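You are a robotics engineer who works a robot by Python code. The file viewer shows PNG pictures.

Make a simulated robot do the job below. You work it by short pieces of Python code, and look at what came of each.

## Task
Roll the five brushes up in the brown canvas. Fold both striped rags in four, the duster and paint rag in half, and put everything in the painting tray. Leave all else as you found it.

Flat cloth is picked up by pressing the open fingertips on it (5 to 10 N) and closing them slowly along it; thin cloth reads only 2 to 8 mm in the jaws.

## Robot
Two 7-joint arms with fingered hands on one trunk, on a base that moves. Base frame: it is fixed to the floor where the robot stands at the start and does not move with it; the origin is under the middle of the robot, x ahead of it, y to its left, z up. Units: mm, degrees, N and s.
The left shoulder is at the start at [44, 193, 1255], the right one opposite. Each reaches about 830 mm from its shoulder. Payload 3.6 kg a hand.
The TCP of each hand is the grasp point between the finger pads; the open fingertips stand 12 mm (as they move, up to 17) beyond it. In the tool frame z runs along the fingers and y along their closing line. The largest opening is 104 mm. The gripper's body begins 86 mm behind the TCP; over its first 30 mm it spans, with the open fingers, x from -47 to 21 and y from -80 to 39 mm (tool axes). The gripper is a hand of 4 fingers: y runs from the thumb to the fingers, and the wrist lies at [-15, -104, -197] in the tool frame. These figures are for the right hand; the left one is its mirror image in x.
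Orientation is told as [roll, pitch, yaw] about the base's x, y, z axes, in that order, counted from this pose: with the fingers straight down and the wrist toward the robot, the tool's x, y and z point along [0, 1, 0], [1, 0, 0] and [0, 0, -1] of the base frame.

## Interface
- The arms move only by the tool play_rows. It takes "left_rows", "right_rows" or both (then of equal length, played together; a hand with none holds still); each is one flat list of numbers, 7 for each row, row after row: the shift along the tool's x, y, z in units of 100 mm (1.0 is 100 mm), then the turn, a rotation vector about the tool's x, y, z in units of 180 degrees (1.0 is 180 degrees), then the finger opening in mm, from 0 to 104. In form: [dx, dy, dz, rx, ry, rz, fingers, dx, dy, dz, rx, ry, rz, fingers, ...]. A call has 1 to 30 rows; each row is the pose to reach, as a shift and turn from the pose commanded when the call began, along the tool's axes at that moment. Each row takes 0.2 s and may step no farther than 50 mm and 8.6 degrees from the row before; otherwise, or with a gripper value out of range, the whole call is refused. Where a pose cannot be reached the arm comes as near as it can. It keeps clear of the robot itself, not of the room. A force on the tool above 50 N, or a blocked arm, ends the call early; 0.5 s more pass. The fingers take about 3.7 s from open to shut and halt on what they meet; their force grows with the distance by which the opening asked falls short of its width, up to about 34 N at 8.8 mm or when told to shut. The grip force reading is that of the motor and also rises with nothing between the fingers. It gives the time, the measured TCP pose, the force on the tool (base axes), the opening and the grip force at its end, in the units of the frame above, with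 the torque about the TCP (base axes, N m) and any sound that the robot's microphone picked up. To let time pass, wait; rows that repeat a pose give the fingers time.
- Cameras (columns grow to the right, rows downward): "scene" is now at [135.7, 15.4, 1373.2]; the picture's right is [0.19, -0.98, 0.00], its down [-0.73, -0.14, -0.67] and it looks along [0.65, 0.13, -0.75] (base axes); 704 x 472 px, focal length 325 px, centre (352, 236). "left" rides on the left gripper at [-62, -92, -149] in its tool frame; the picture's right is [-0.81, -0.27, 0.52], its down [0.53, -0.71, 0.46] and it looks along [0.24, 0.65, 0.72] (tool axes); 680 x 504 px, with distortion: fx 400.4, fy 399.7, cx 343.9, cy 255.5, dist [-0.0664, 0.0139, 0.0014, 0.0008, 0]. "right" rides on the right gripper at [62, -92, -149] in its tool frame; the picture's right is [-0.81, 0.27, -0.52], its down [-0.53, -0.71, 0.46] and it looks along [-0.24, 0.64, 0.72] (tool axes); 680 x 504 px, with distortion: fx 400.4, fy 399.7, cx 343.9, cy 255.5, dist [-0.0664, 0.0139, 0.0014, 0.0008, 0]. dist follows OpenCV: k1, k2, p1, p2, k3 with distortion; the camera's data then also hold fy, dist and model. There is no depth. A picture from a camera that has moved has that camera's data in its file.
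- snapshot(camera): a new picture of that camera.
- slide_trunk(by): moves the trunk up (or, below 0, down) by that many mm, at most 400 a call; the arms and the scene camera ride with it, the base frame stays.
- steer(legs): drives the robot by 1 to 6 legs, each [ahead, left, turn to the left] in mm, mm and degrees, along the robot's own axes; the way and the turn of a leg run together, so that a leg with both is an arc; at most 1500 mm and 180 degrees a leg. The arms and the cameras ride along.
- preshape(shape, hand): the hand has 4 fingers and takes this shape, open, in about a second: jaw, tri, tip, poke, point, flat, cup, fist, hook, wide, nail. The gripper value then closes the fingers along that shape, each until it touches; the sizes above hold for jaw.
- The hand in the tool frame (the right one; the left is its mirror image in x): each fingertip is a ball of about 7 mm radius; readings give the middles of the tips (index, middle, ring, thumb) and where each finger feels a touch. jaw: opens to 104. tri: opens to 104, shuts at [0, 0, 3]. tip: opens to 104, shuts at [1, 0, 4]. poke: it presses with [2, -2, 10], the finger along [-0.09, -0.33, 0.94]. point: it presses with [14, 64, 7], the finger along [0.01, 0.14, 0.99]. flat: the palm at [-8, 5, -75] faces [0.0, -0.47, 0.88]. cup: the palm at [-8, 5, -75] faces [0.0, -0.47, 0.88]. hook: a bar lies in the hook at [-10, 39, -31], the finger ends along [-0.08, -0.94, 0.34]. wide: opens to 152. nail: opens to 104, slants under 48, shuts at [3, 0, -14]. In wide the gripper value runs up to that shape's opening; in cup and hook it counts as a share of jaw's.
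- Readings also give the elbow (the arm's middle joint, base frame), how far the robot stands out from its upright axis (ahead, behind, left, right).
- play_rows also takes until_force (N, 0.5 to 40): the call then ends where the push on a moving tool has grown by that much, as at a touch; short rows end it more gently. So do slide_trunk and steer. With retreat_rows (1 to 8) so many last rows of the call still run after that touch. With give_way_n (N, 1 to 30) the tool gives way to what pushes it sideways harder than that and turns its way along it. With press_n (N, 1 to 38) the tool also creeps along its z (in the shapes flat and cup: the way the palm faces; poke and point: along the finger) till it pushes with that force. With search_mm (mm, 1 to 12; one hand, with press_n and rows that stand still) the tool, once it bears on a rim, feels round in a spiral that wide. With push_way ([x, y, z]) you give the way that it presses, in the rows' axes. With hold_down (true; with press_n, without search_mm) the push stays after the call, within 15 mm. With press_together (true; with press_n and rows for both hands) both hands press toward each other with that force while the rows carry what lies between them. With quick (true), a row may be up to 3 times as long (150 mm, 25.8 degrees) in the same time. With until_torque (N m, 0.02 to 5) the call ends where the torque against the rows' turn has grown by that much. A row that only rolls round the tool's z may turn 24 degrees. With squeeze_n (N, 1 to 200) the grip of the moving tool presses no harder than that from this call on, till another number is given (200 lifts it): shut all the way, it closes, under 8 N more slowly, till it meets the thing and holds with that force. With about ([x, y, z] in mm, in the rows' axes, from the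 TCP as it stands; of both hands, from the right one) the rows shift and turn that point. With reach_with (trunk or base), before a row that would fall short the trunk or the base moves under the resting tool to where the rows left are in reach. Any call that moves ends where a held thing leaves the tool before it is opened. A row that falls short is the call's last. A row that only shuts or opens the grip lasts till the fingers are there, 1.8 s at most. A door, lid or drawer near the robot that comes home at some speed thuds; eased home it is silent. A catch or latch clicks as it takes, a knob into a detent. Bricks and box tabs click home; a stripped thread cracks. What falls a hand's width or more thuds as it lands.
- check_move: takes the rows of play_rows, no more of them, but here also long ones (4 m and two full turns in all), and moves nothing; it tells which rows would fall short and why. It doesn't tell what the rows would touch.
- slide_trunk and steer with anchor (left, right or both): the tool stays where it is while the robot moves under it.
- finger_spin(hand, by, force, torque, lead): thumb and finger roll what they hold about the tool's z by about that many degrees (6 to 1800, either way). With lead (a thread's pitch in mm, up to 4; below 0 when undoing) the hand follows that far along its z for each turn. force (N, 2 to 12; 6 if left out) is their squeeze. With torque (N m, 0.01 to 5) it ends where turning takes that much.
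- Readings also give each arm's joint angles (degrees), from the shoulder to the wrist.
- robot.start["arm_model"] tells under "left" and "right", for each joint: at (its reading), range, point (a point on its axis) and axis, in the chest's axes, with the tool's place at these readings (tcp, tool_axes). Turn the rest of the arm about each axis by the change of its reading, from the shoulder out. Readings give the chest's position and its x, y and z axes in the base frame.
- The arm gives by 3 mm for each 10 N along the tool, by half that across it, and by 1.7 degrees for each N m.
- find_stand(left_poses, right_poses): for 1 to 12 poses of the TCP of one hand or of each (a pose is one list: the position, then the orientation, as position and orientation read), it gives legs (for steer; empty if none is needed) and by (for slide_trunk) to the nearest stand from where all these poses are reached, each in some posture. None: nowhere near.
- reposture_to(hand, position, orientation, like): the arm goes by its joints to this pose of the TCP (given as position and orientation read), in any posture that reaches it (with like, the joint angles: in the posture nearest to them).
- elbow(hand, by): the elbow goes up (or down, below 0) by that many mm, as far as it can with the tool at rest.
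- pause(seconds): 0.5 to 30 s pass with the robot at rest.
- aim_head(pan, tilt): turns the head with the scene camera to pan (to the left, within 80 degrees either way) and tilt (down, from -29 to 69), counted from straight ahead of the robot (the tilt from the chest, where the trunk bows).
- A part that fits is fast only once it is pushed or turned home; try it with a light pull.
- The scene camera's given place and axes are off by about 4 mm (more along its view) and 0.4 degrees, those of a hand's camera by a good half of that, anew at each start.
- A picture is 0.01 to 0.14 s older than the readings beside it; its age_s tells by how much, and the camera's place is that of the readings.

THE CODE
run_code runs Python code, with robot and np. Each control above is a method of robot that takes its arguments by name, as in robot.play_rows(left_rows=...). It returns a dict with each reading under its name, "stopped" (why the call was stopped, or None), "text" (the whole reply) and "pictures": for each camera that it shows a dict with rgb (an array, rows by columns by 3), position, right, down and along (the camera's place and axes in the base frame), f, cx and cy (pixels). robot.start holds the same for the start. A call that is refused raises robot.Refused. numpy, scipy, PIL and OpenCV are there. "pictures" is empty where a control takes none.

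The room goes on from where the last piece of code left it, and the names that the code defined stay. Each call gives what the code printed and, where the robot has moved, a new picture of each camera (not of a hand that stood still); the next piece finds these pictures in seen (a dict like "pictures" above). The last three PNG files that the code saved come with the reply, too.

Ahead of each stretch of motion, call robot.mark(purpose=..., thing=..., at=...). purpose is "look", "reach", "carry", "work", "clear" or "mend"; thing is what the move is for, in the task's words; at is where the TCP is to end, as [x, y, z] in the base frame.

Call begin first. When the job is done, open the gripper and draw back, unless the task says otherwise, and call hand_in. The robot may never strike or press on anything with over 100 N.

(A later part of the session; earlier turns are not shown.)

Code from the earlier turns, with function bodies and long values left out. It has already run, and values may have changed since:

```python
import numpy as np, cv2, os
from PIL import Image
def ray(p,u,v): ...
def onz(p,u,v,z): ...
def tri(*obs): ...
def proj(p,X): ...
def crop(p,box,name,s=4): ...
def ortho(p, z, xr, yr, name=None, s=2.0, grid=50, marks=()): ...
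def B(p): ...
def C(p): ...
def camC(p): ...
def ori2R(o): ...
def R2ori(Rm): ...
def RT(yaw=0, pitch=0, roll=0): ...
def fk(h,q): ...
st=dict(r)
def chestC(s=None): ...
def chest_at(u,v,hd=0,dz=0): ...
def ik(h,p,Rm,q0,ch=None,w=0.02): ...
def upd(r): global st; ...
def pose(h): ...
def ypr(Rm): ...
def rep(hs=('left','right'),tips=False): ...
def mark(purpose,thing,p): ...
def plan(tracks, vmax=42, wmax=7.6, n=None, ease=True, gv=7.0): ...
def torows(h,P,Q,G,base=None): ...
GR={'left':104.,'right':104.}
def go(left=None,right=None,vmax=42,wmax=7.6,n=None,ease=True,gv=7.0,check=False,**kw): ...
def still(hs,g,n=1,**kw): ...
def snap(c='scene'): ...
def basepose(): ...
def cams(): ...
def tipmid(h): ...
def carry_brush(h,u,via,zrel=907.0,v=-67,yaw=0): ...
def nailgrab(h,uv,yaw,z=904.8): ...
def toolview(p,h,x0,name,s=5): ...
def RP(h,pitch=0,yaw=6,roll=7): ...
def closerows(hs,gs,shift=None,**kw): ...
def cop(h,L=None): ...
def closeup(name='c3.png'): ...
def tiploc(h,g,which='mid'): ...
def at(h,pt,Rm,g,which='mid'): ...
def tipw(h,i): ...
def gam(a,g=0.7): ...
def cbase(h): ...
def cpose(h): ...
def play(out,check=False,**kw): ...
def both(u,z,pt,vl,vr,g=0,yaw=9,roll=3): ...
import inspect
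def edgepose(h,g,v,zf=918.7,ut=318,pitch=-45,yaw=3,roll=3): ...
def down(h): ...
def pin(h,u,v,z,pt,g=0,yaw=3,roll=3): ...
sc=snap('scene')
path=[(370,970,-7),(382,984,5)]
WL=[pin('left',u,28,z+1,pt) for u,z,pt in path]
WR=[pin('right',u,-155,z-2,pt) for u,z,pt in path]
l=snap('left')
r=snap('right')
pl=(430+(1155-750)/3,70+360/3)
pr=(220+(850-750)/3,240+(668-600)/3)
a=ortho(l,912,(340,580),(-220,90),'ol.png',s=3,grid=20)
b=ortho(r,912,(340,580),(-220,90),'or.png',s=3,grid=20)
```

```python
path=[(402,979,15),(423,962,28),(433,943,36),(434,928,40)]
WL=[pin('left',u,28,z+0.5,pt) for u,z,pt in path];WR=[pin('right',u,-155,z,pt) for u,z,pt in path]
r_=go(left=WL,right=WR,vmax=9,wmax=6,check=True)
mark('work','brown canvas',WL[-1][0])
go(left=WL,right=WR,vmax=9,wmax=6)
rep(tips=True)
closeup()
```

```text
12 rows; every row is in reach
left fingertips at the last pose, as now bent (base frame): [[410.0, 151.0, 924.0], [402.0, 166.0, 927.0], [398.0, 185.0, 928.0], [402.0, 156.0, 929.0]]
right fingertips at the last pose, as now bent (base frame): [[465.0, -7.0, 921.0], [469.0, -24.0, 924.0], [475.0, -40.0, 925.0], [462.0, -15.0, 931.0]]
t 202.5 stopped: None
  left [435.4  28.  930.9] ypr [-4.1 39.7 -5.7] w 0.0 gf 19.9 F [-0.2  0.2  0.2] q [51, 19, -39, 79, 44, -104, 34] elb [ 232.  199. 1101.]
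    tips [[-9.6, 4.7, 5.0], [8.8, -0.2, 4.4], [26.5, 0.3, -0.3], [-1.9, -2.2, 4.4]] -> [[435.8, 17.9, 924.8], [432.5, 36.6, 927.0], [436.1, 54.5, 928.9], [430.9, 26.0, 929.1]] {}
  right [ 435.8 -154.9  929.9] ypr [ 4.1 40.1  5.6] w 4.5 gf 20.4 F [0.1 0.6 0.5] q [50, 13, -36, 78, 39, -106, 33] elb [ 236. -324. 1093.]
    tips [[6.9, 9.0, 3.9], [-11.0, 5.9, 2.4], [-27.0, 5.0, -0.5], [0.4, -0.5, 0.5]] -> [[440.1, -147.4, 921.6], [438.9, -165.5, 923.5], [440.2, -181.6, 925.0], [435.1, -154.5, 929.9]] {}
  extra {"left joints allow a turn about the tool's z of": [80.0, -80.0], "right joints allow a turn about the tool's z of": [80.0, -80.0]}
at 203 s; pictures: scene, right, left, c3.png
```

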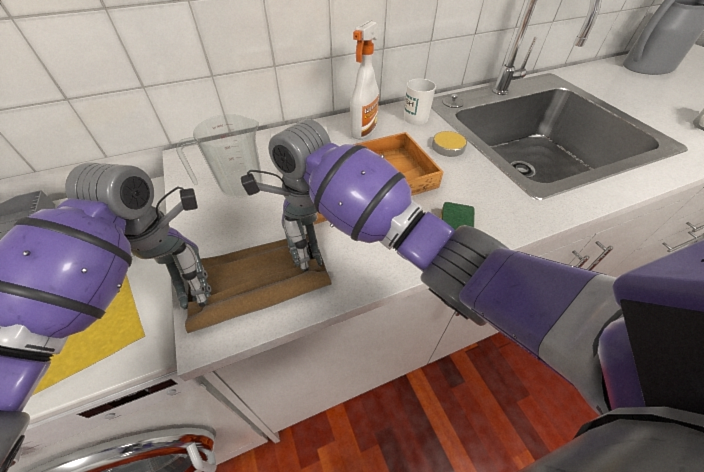

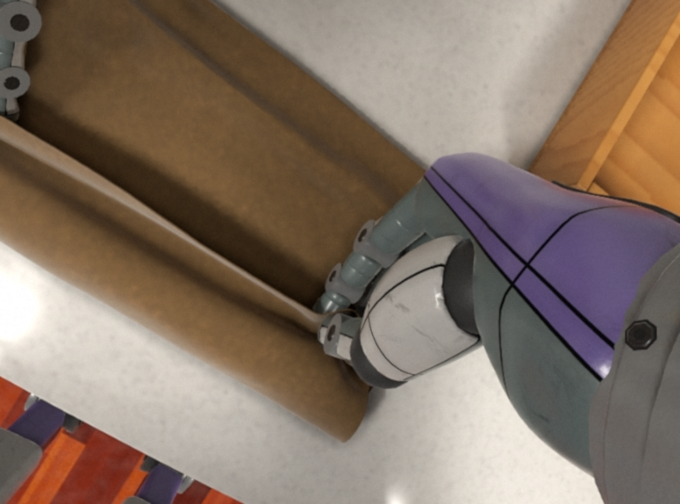

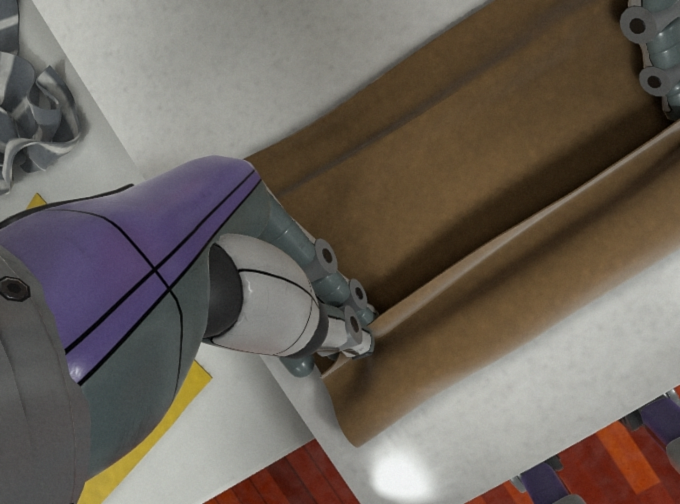

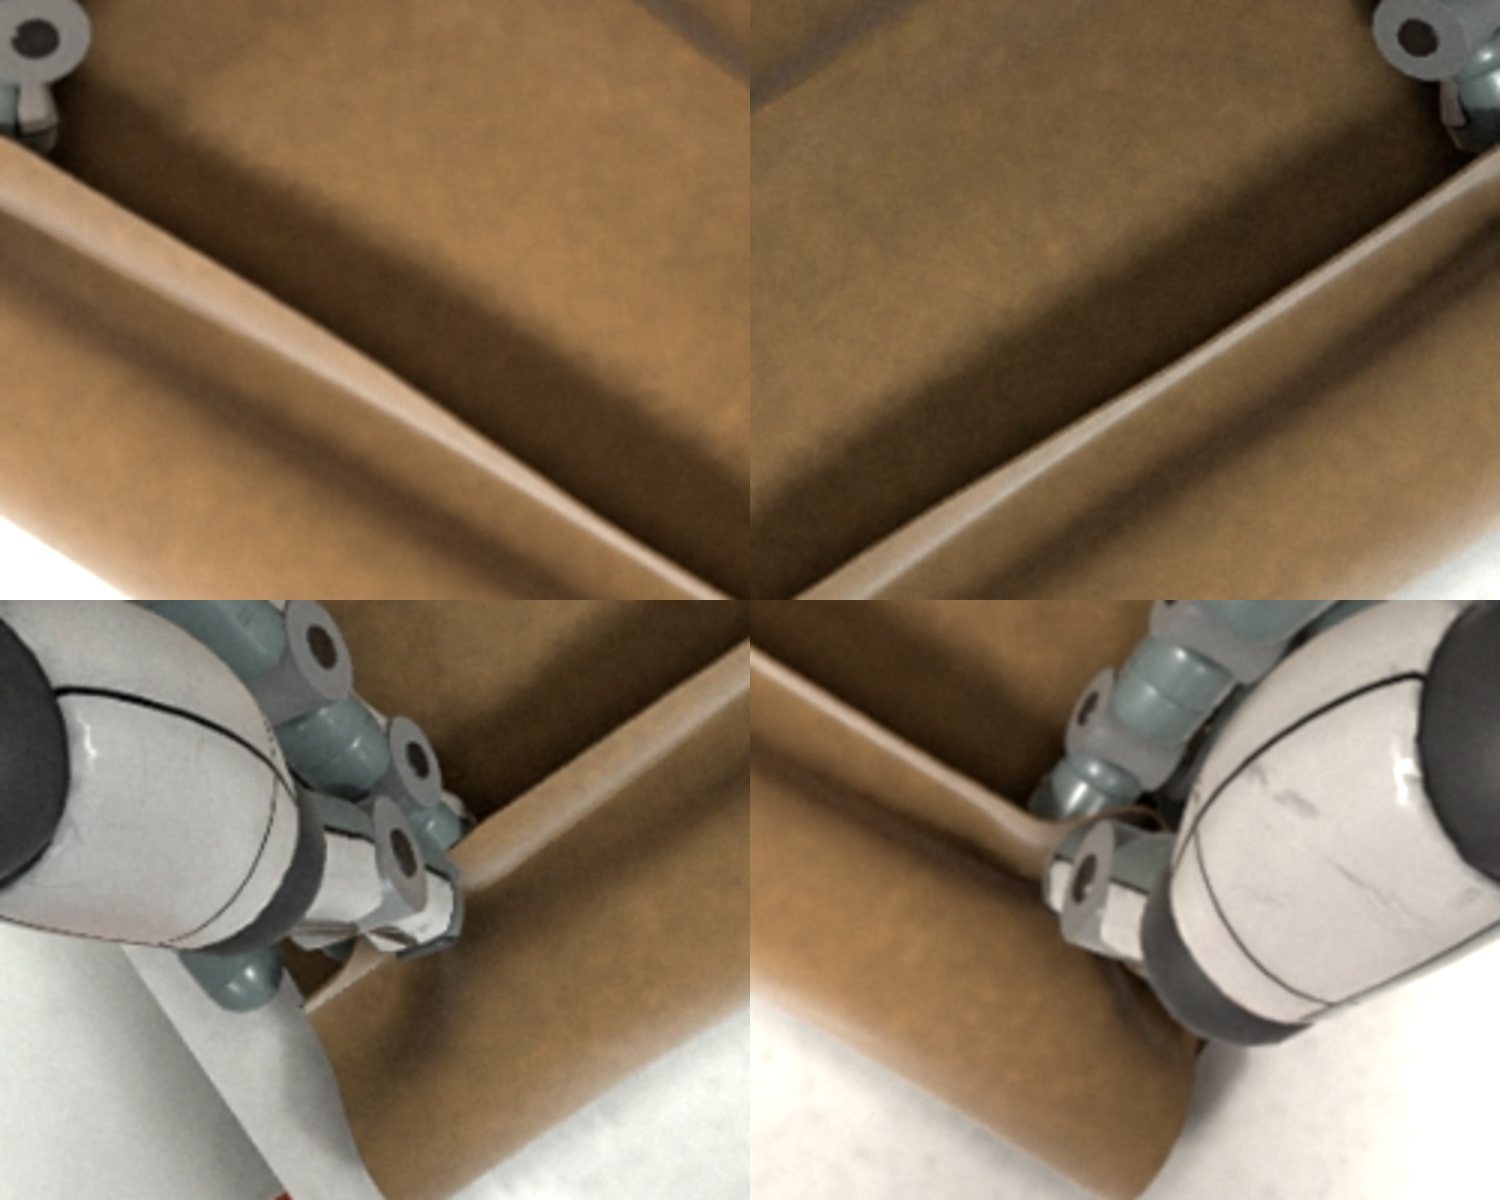

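```python
def fpose(h,u,v,z,pt,g,which='fing',yaw=5,roll=4):
    Rm=RP(h,pt,yaw,roll);o=Rm@tiploc(h,g,which);return (np.array([u-o[0],v,z-o[2]]),Rm,g)
WL=[fpose('left',447,28,923.5,40,16,yaw=3,roll=3),fpose('left',460,27,924,38,36,yaw=3,roll=3),fpose('left',462,20,945,25,52)]
WR=[fpose('right',449,-155,922.5,40,16,yaw=3,roll=3),fpose('right',462,-154,923,38,36,yaw=3,roll=3),fpose('right',464,-148,945,25,52)]
mark('clear','brown canvas',WL[-1][0])
go(left=WL,right=WR,vmax=12,wmax=6,gv=5.5)
rep(tips=True)
closeup()
```

```text
t 205.8 stopped: None
  left [433.4  20.  962.3] ypr [-5.3 25.  -6.2] w 48.6 gf 0.0 F [-0.   0.3  0.2] q [46, 24, -39, 99, 40, -100, 40] elb [ 209.  228. 1091.]
    tips [[-5.6, 32.7, 3.6], [11.0, 33.6, 3.7], [26.8, 32.8, 0.2], [0.0, -32.7, 3.1]] -> [[461.1, 11.4, 945.8], [462.6, 27.8, 943.7], [464.1, 43.9, 945.6], [402.6, 22.5, 973.3]] {}
  right [ 435.8 -148.7  962.6] ypr [ 5.4 25.   6.2] w 51.1 gf 0.0 F [ 0.3 -0.1  0. ] q [44, 18, -35, 98, 34, -103, 38] elb [ 212. -349. 1078.]
    tips [[5.9, 32.9, 3.8], [-11.5, 32.9, 4.1], [-26.8, 33.2, 0.0], [0.3, -32.9, 3.7]] -> [[463.6, -139.8, 945.8], [464.3, -157.1, 943.9], [467.1, -172.5, 945.9], [404.5, -151.0, 973.2]] {}
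  extra {"left joints allow a turn about the tool's z of": [110.0, -120.0], "right joints allow a turn about the tool's z of": [110.0, -110.0]}
at 206 s; pictures: scene, right, left, c3.png
```

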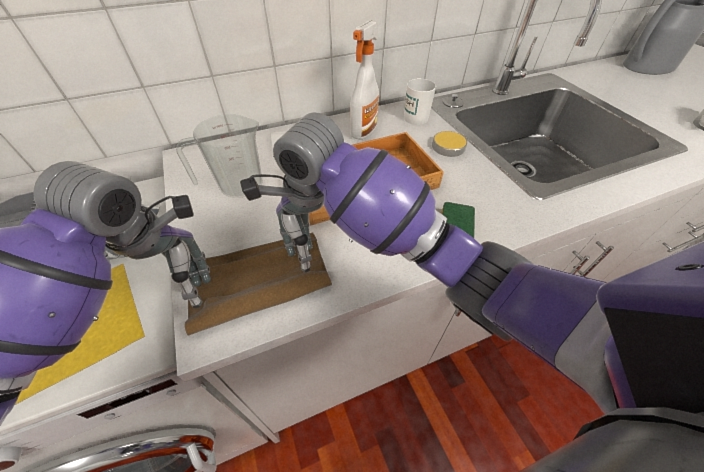

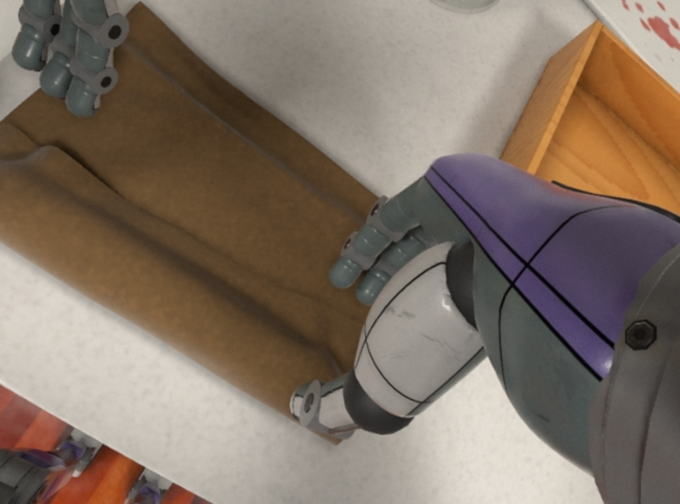

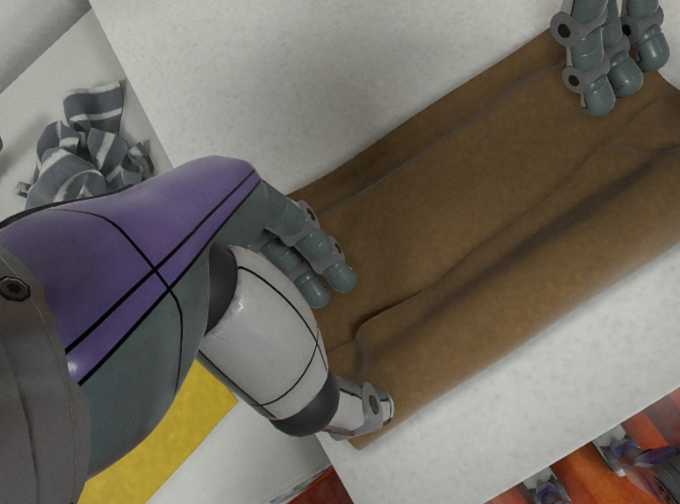

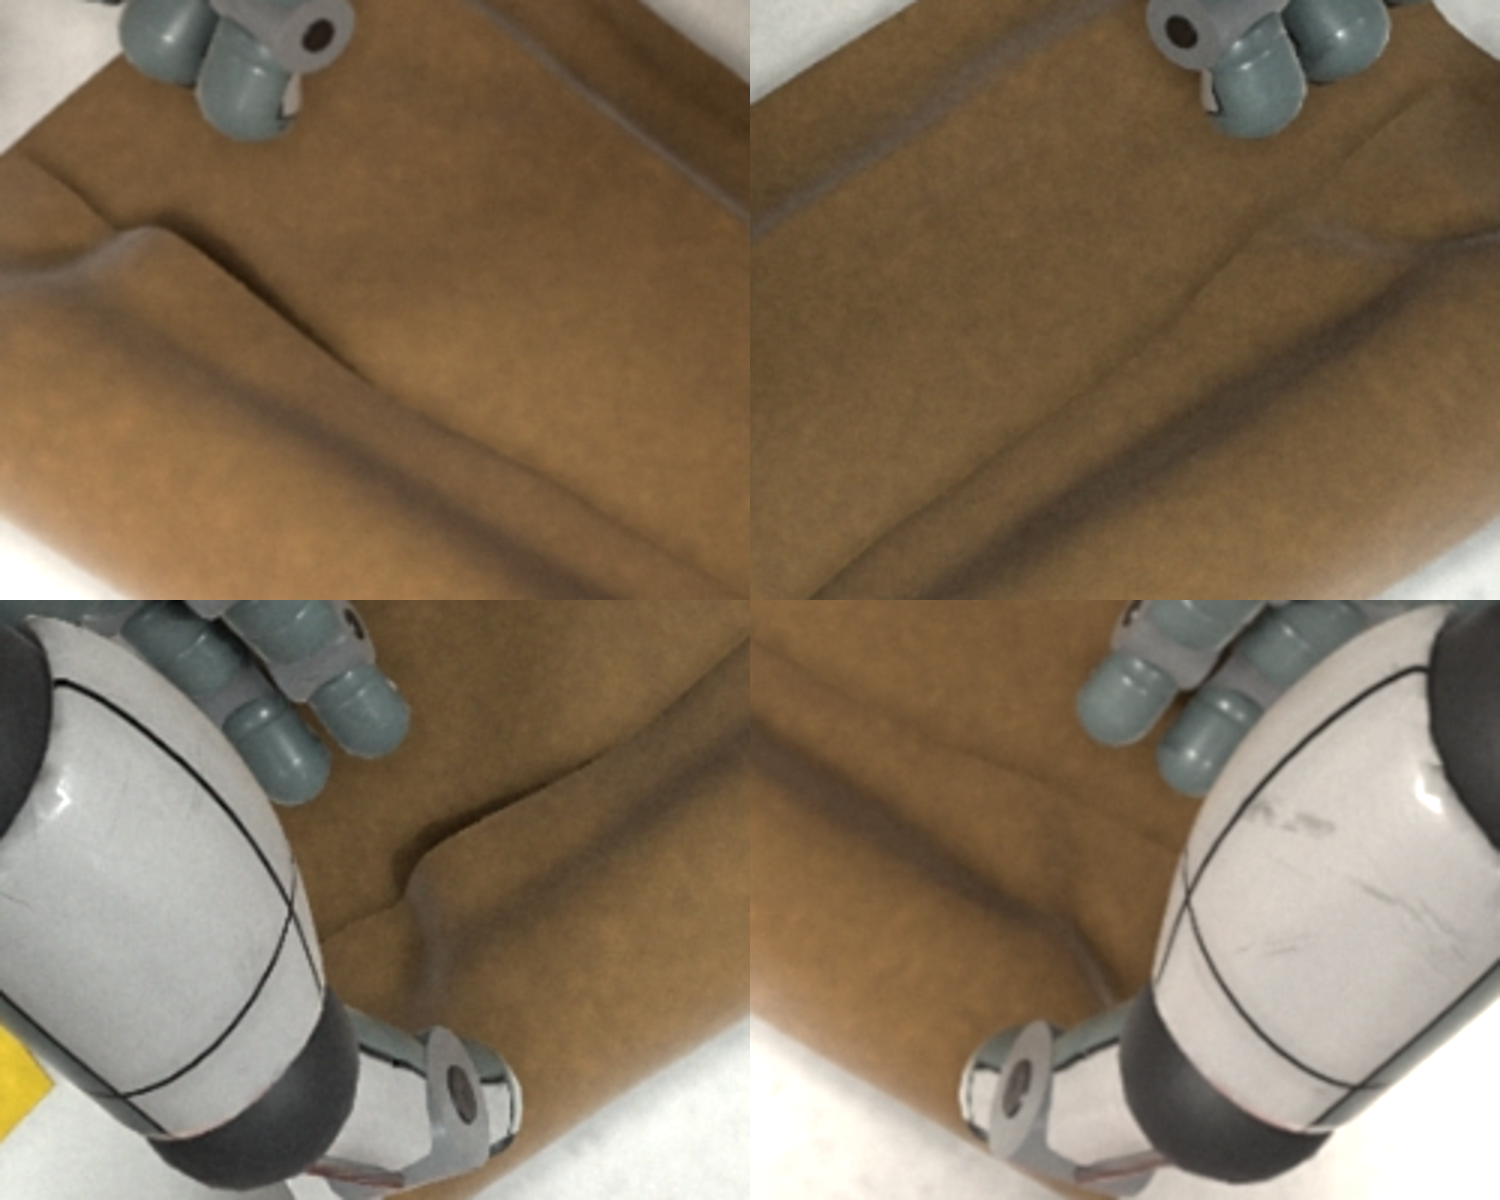

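```python
def look3(z=920,ur=(340,580),vr=(-220,90),gain=1.4):
    global l,r,sc
    sc=snap('scene');l=snap('left');r=snap('right')
    a=ortho(l,z,ur,vr,'_a.png',s=2.6,grid=20);b=ortho(r,z,ur,vr,'_b.png',s=2.6,grid=20);c=ortho(sc,z,ur,vr,'_c.png',s=2.6,grid=20)
    d=np.array(Image.fromarray(sc['rgb']).crop((150,200,400,400)).resize((a.shape[1],a.shape[0]),Image.BICUBIC))
    im=np.vstack([np.hstack([a,b]),np.hstack([c,d])])
    for f in('_a.png','_b.png','_c.png'): os.remove(f)
    Image.fromarray(np.clip(im*gain,0,255).astype(np.uint8)).save('l3.png')
import os
look3(915)
print(l['position'],r['position'],sc['position'])
```

```text
[ 409.75511762  -23.49113833 1141.1       ] [ 413.46502084 -105.60628077 1142.1       ] [  86.7272437 -106.824881  1425.1      ]
at 206 s; pictures: l3.png
```

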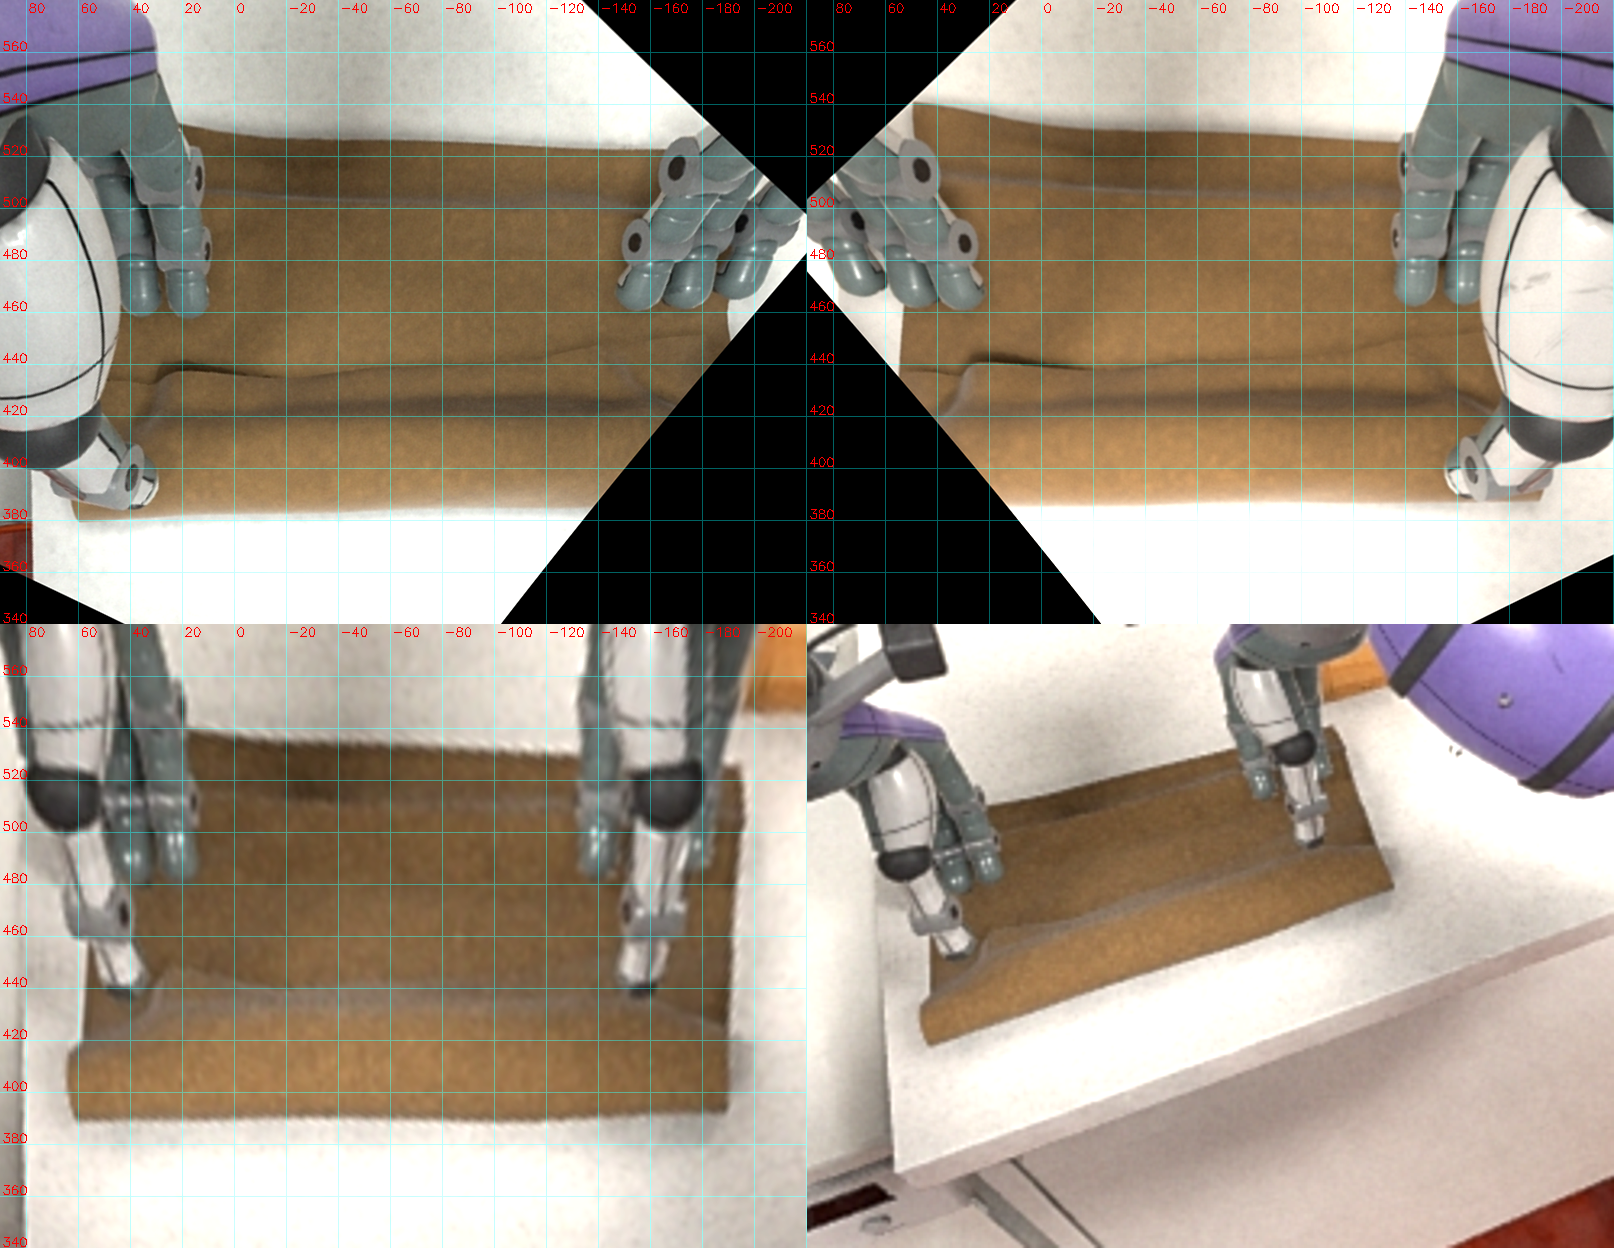

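```python
VL,VR=-4,-130
def tpose(h,ut,zt,pt,g,gat=None,v=None):
    # pose at which the thumb centre is at (ut,zt) when the opening is gat
    v=(VL if h=='left' else VR) if v is None else v
    Rm=RP(h,pt,5,4);o=Rm@tiploc(h,g if gat is None else gat,'thumb');return (np.array([ut-o[0],v,zt-o[2]]),Rm,g)
W={}
for h in('left','right'):
    W[h]=[tpose(h,372,952,0,58,v=(6 if h=='left' else -138)),tpose(h,370,932,-17,56),tpose(h,371.5,921,-22,52),tpose(h,379,921.5,-22,40,gat=36)]
    print([w[0].round(1) for w in W[h]], W[h][-1][0]+W[h][-1][1]@tiploc(h,36,'fing'))
go(**W,vmax=16,check=True)
mark('reach','brush roll',W['left'][-1][0])
go(**W,vmax=16,gv=5)
still(['left','right'],24,3,squeeze_n=5)
rep(tips=True)
look3(915)
```

```text
[array([408.4,   6. , 954.8]), array([403.,  -4., 945.]), array([401.4,  -4. , 936.1]), array([401.5,  -4. , 933.6])] [426.3531378   -3.97243764 939.15273361]
[array([ 408.4, -138. ,  954.8]), array([ 403., -130.,  945.]), array([ 401.4, -130. ,  936.1]), array([ 401.5, -130. ,  933.6])] [ 426.3531378  -130.02756236  939.15273361]
10 rows; every row is in reach
left fingertips at the last pose, as now bent (base frame): [[417.0, 120.0, 942.0], [414.0, 136.0, 942.0], [409.0, 152.0, 945.0], [355.0, 112.0, 919.0]]
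right fingertips at the last pose, as now bent (base frame): [[449.0, 17.0, 943.0], [456.0, 1.0, 942.0], [461.0, -14.0, 945.0], [395.0, -13.0, 919.0]]
t 211.0 stopped: None
  left [402.2  -3.8 933.8] ypr [ -5.6 -21.8  -2.1] w 19.9 gf 0.8 F [ 0.2 -0.1  0.7] q [16, 34, -48, 125, -18, -65, 58] elb [  70.  269. 1042.]
    tips [[-6.4, 14.0, 3.0], [10.9, 17.4, 4.6], [28.0, 10.9, 0.0], [-0.2, -17.8, 3.1]] -> [[415.5, -11.6, 936.4], [421.2, 5.2, 935.6], [415.4, 23.1, 936.9], [386.9, -2.6, 924.3]] {}
  right [ 401.6 -129.5  933.7] ypr [  5.2 -22.    2.1] w 21.3 gf 1.4 F [-0.2 -0.3  1.1] q [16, 29, -49, 124, -21, -67, 57] elb [  71. -402. 1030.]
    tips [[5.9, 17.2, 2.7], [-10.6, 18.6, 4.3], [-27.1, 13.3, -0.2], [1.3, -14.4, 2.1]] -> [[417.9, -122.0, 937.8], [421.5, -138.2, 936.3], [416.7, -155.4, 937.9], [389.0, -129.3, 926.4]] {}
  extra {'left_mean force': [0.15, -0.03, 0.64], 'right_mean force': [0.11, -0.13, 0.4], "left joints allow a turn about the tool's z of": [310.0, -60.0], "right joints allow a turn about the tool's z of": [40.0, -310.0]}
at 211 s; pictures: scene, right, left, l3.png
```

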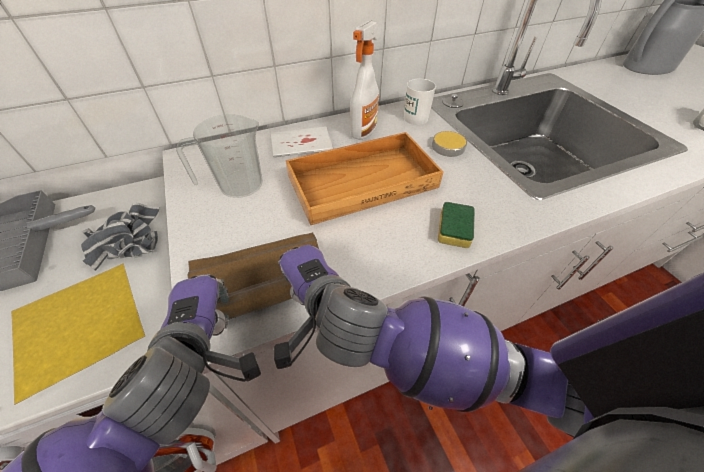

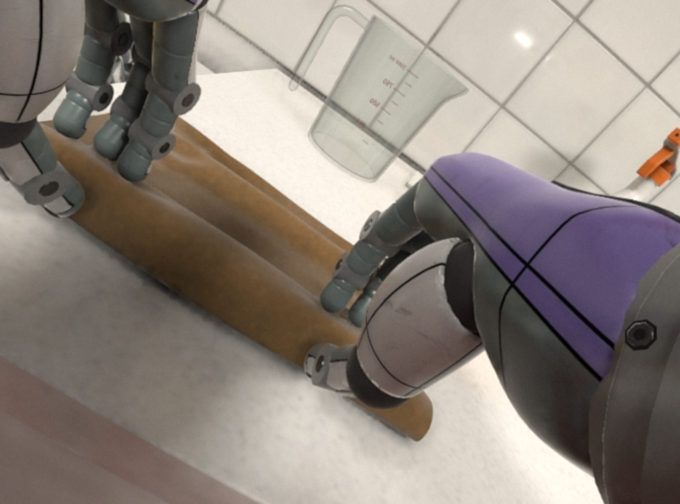

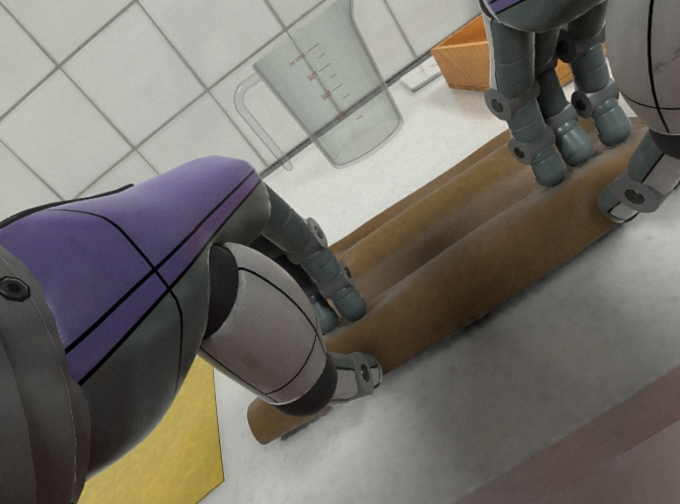

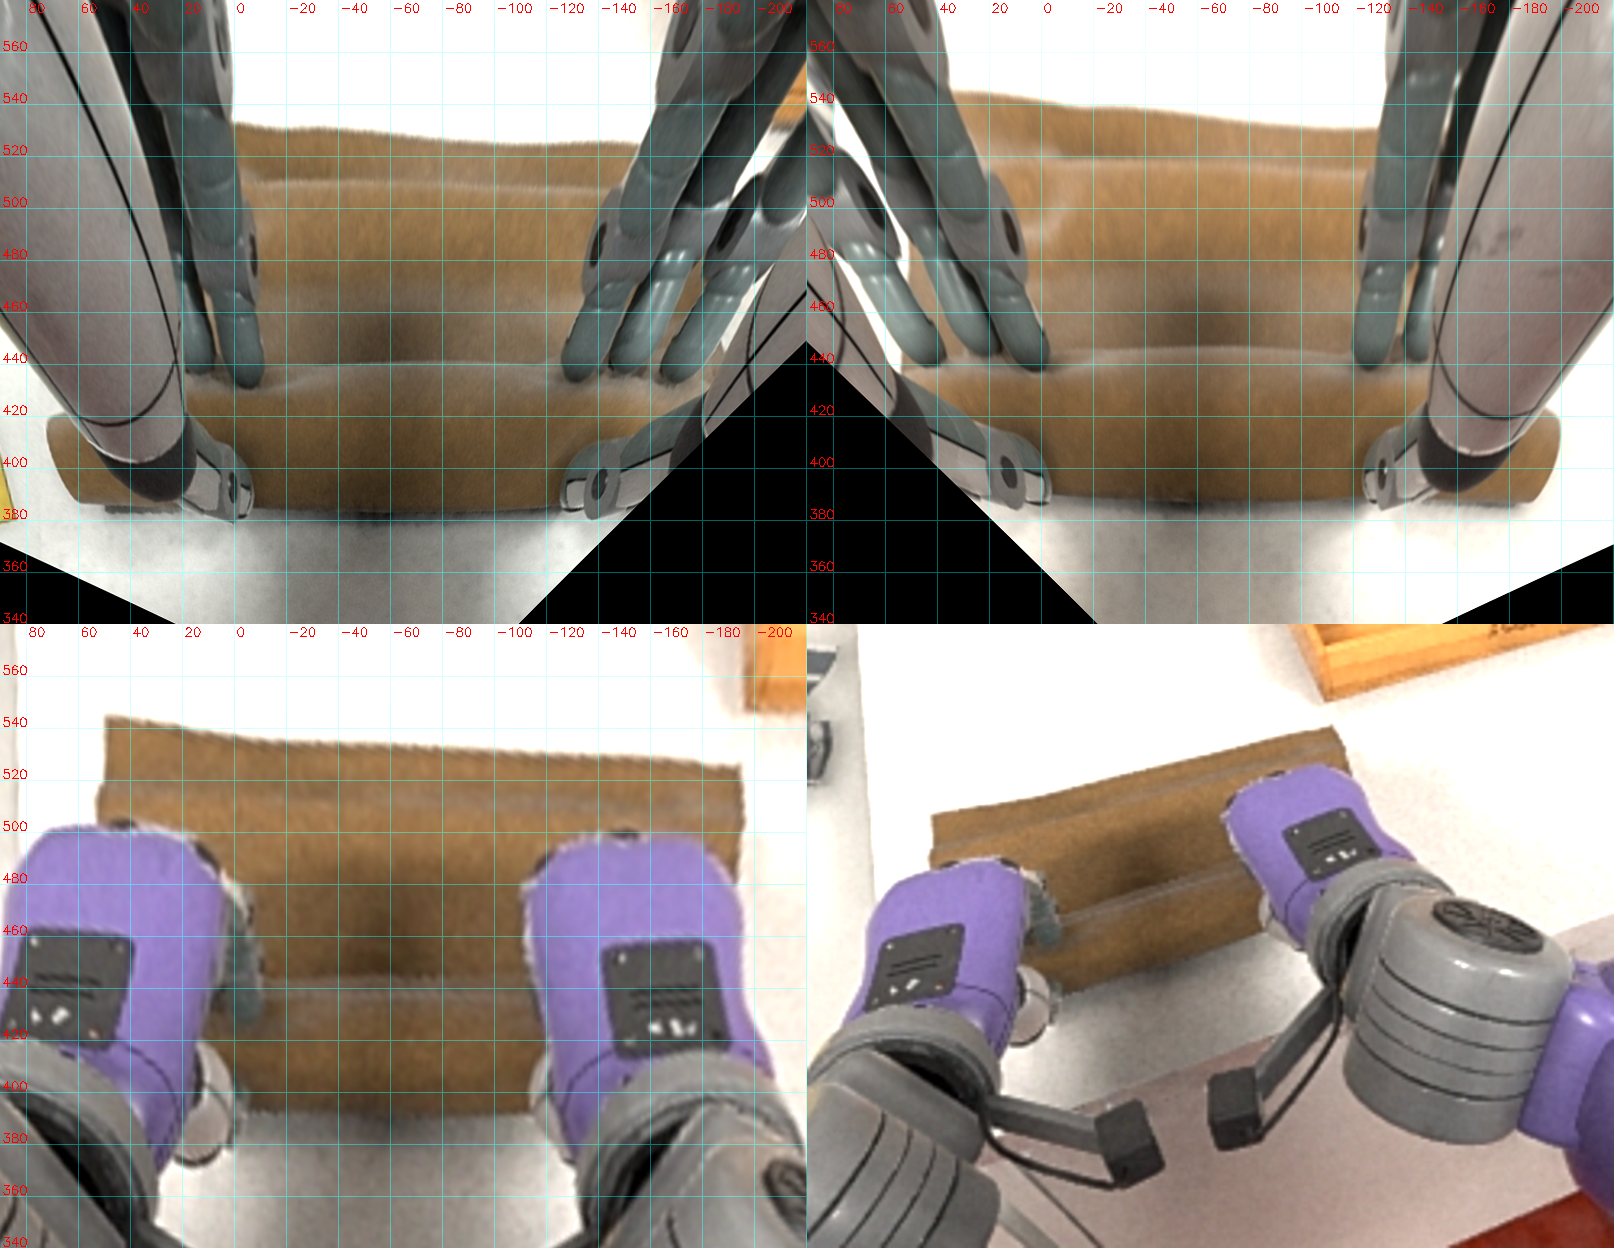

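```python
for h in('left','right'): GR[h]=22
W={h:[tpose(h,385.5,921.5,-19,30),tpose(h,384.5,920,-11,33)] for h in('left','right')}
for h in W: print([(w[0]+w[1]@tiploc(h,w[2],'fing')).round(1) for w in W[h]])
mark('reach','brush roll',W['left'][-1][0])
go(**W,vmax=5,gv=4,wmax=4,ease=False)
W={h:[tpose(h,386,920,-11,14,gat=26)] for h in('left','right')}
go(**W,gv=5,ease=False)
still(['left','right'],14,3)
rep(tips=True)
closeup()
```

```text
[array([428.1,  -3.7, 934.7]), array([431.4,  -3.8, 927.7])]
[array([ 428.1, -130.3,  934.7]), array([ 431.4, -130.2,  927.7])]
t 215.2 stopped: None
  left [405.5  -4.7 929.5] ypr [ -5.  -11.1  -2.8] w 13.3 gf 0.4 F [-0.4 -0.8  7. ] q [23, 32, -48, 123, -2, -73, 54] elb [ 103.  263. 1048.]
    tips [[-5.8, 10.2, 3.3], [10.4, 12.5, 2.9], [28.7, 9.4, -0.3], [-0.8, -9.9, 2.1]] -> [[415.5, -11.6, 928.5], [419.2, 4.4, 928.6], [417.4, 23.1, 930.2], [396.1, -4.8, 925.6]] {'left_touch': [[-10.0, 10.8, 11.3], None, None, None]}
  right [ 405.5 -130.5  928.9] ypr [  4.8 -11.    3.3] w 16.8 gf 5.2 F [ 0.3 -0.3  2.4] q [22, 27, -46, 122, -5, -75, 51] elb [ 101. -394. 1034.]
    tips [[5.9, 14.9, 3.5], [-11.0, 14.5, 3.0], [-27.1, 10.7, 0.0], [-0.3, -11.1, 1.7]] -> [[420.2, -123.1, 928.6], [421.3, -140.0, 928.1], [418.6, -156.5, 929.4], [395.0, -131.6, 925.1]] {}
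  extra {'left_mean force': [0.38, -0.25, 5.58], 'right_mean force': [0.37, -0.2, 2.4], "left joints allow a turn about the tool's z of": [260.0, -50.0], "right joints allow a turn about the tool's z of": [50.0, -260.0]}
at 216 s; pictures: scene, right, left, c3.png
```

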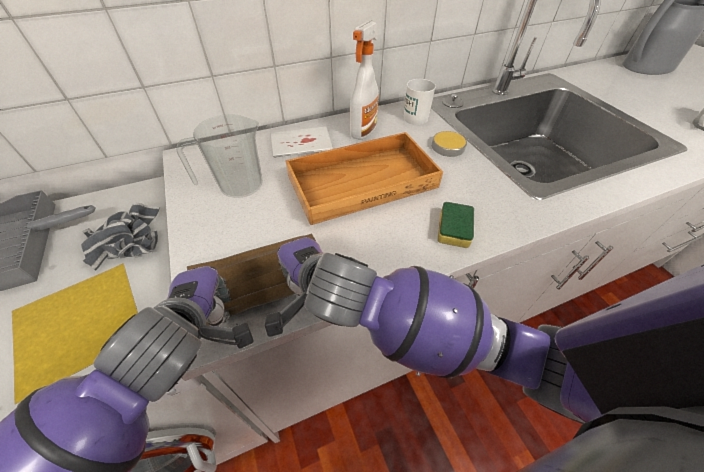

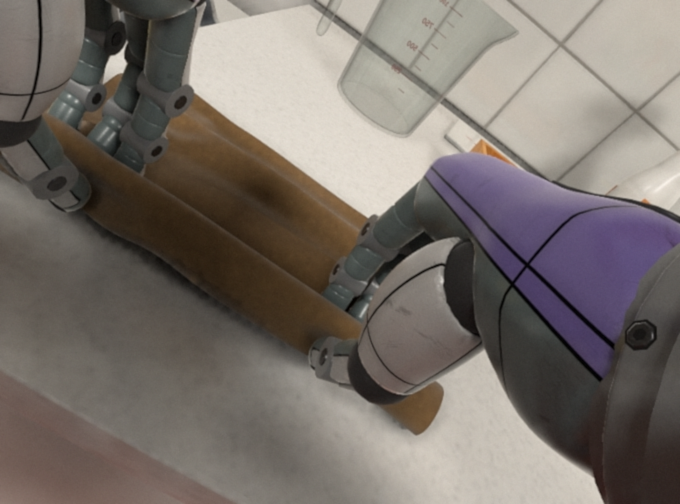

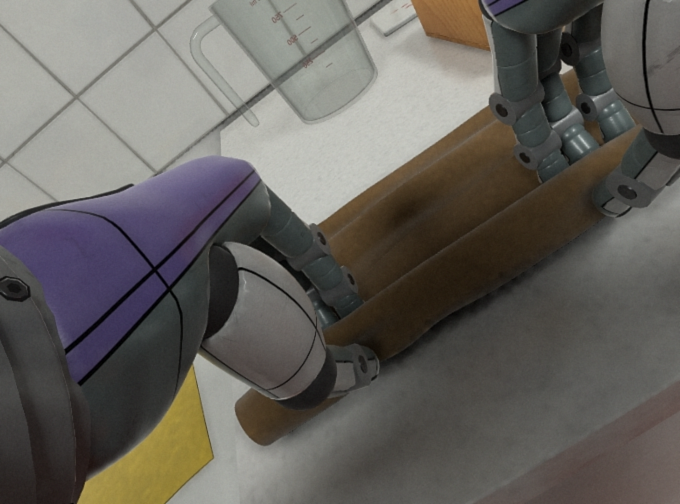

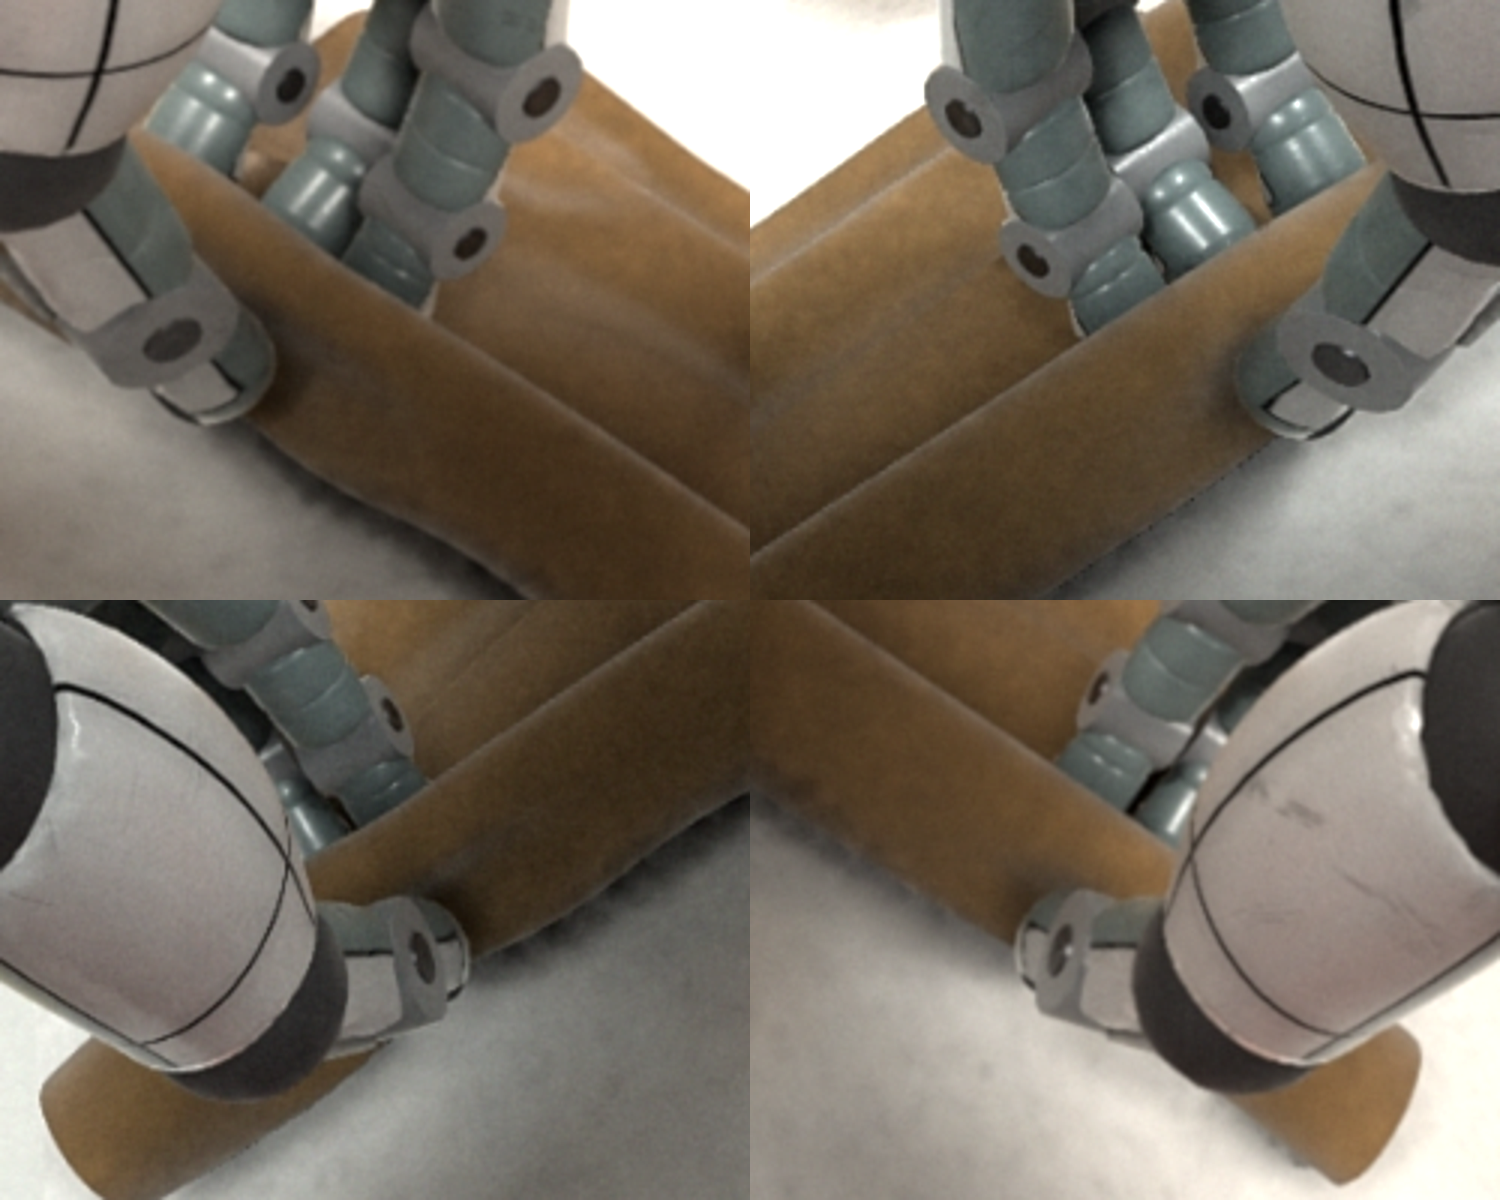

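```python
l=snap('left');r=snap('right');sc=snap('scene')
def avg(c,n=6):
    ps=[snap(c) for _ in range(n)];p=dict(ps[0]);p['rgb']=np.mean([q['rgb'].astype(float) for q in ps],0).astype(np.uint8);return p
def enh(a,clip=3.0):
    lab=cv2.cvtColor(a,cv2.COLOR_RGB2LAB);lab[...,0]=cv2.createCLAHE(clip,(4,4)).apply(lab[...,0]);return cv2.cvtColor(lab,cv2.COLOR_LAB2RGB)
l=avg('left');r=avg('right')
A=cv2.resize(enh(r['rgb'][50:350,20:420]),None,fx=3.5,fy=3.5,interpolation=cv2.INTER_CUBIC);Image.fromarray(A).save('a.png')
A=cv2.resize(enh(l['rgb'][50:380,280:680]),None,fx=3.5,fy=3.5,interpolation=cv2.INTER_CUBIC);Image.fromarray(A).save('b.png')
sc=avg('scene');A=cv2.resize(enh(sc['rgb'][220:350,170:350]),None,fx=7,fy=7,interpolation=cv2.INTER_CUBIC);Image.fromarray(A).save('c.png')
print(st['clock'],cop('left'),cop('right'))
```

```text
215.2 (np.float64(5.1), np.float64(1.4), np.float64(7.0)) (np.float64(18.4), np.float64(-4.9), np.float64(2.4))
at 216 s; pictures: a.png, b.png, c.png
```

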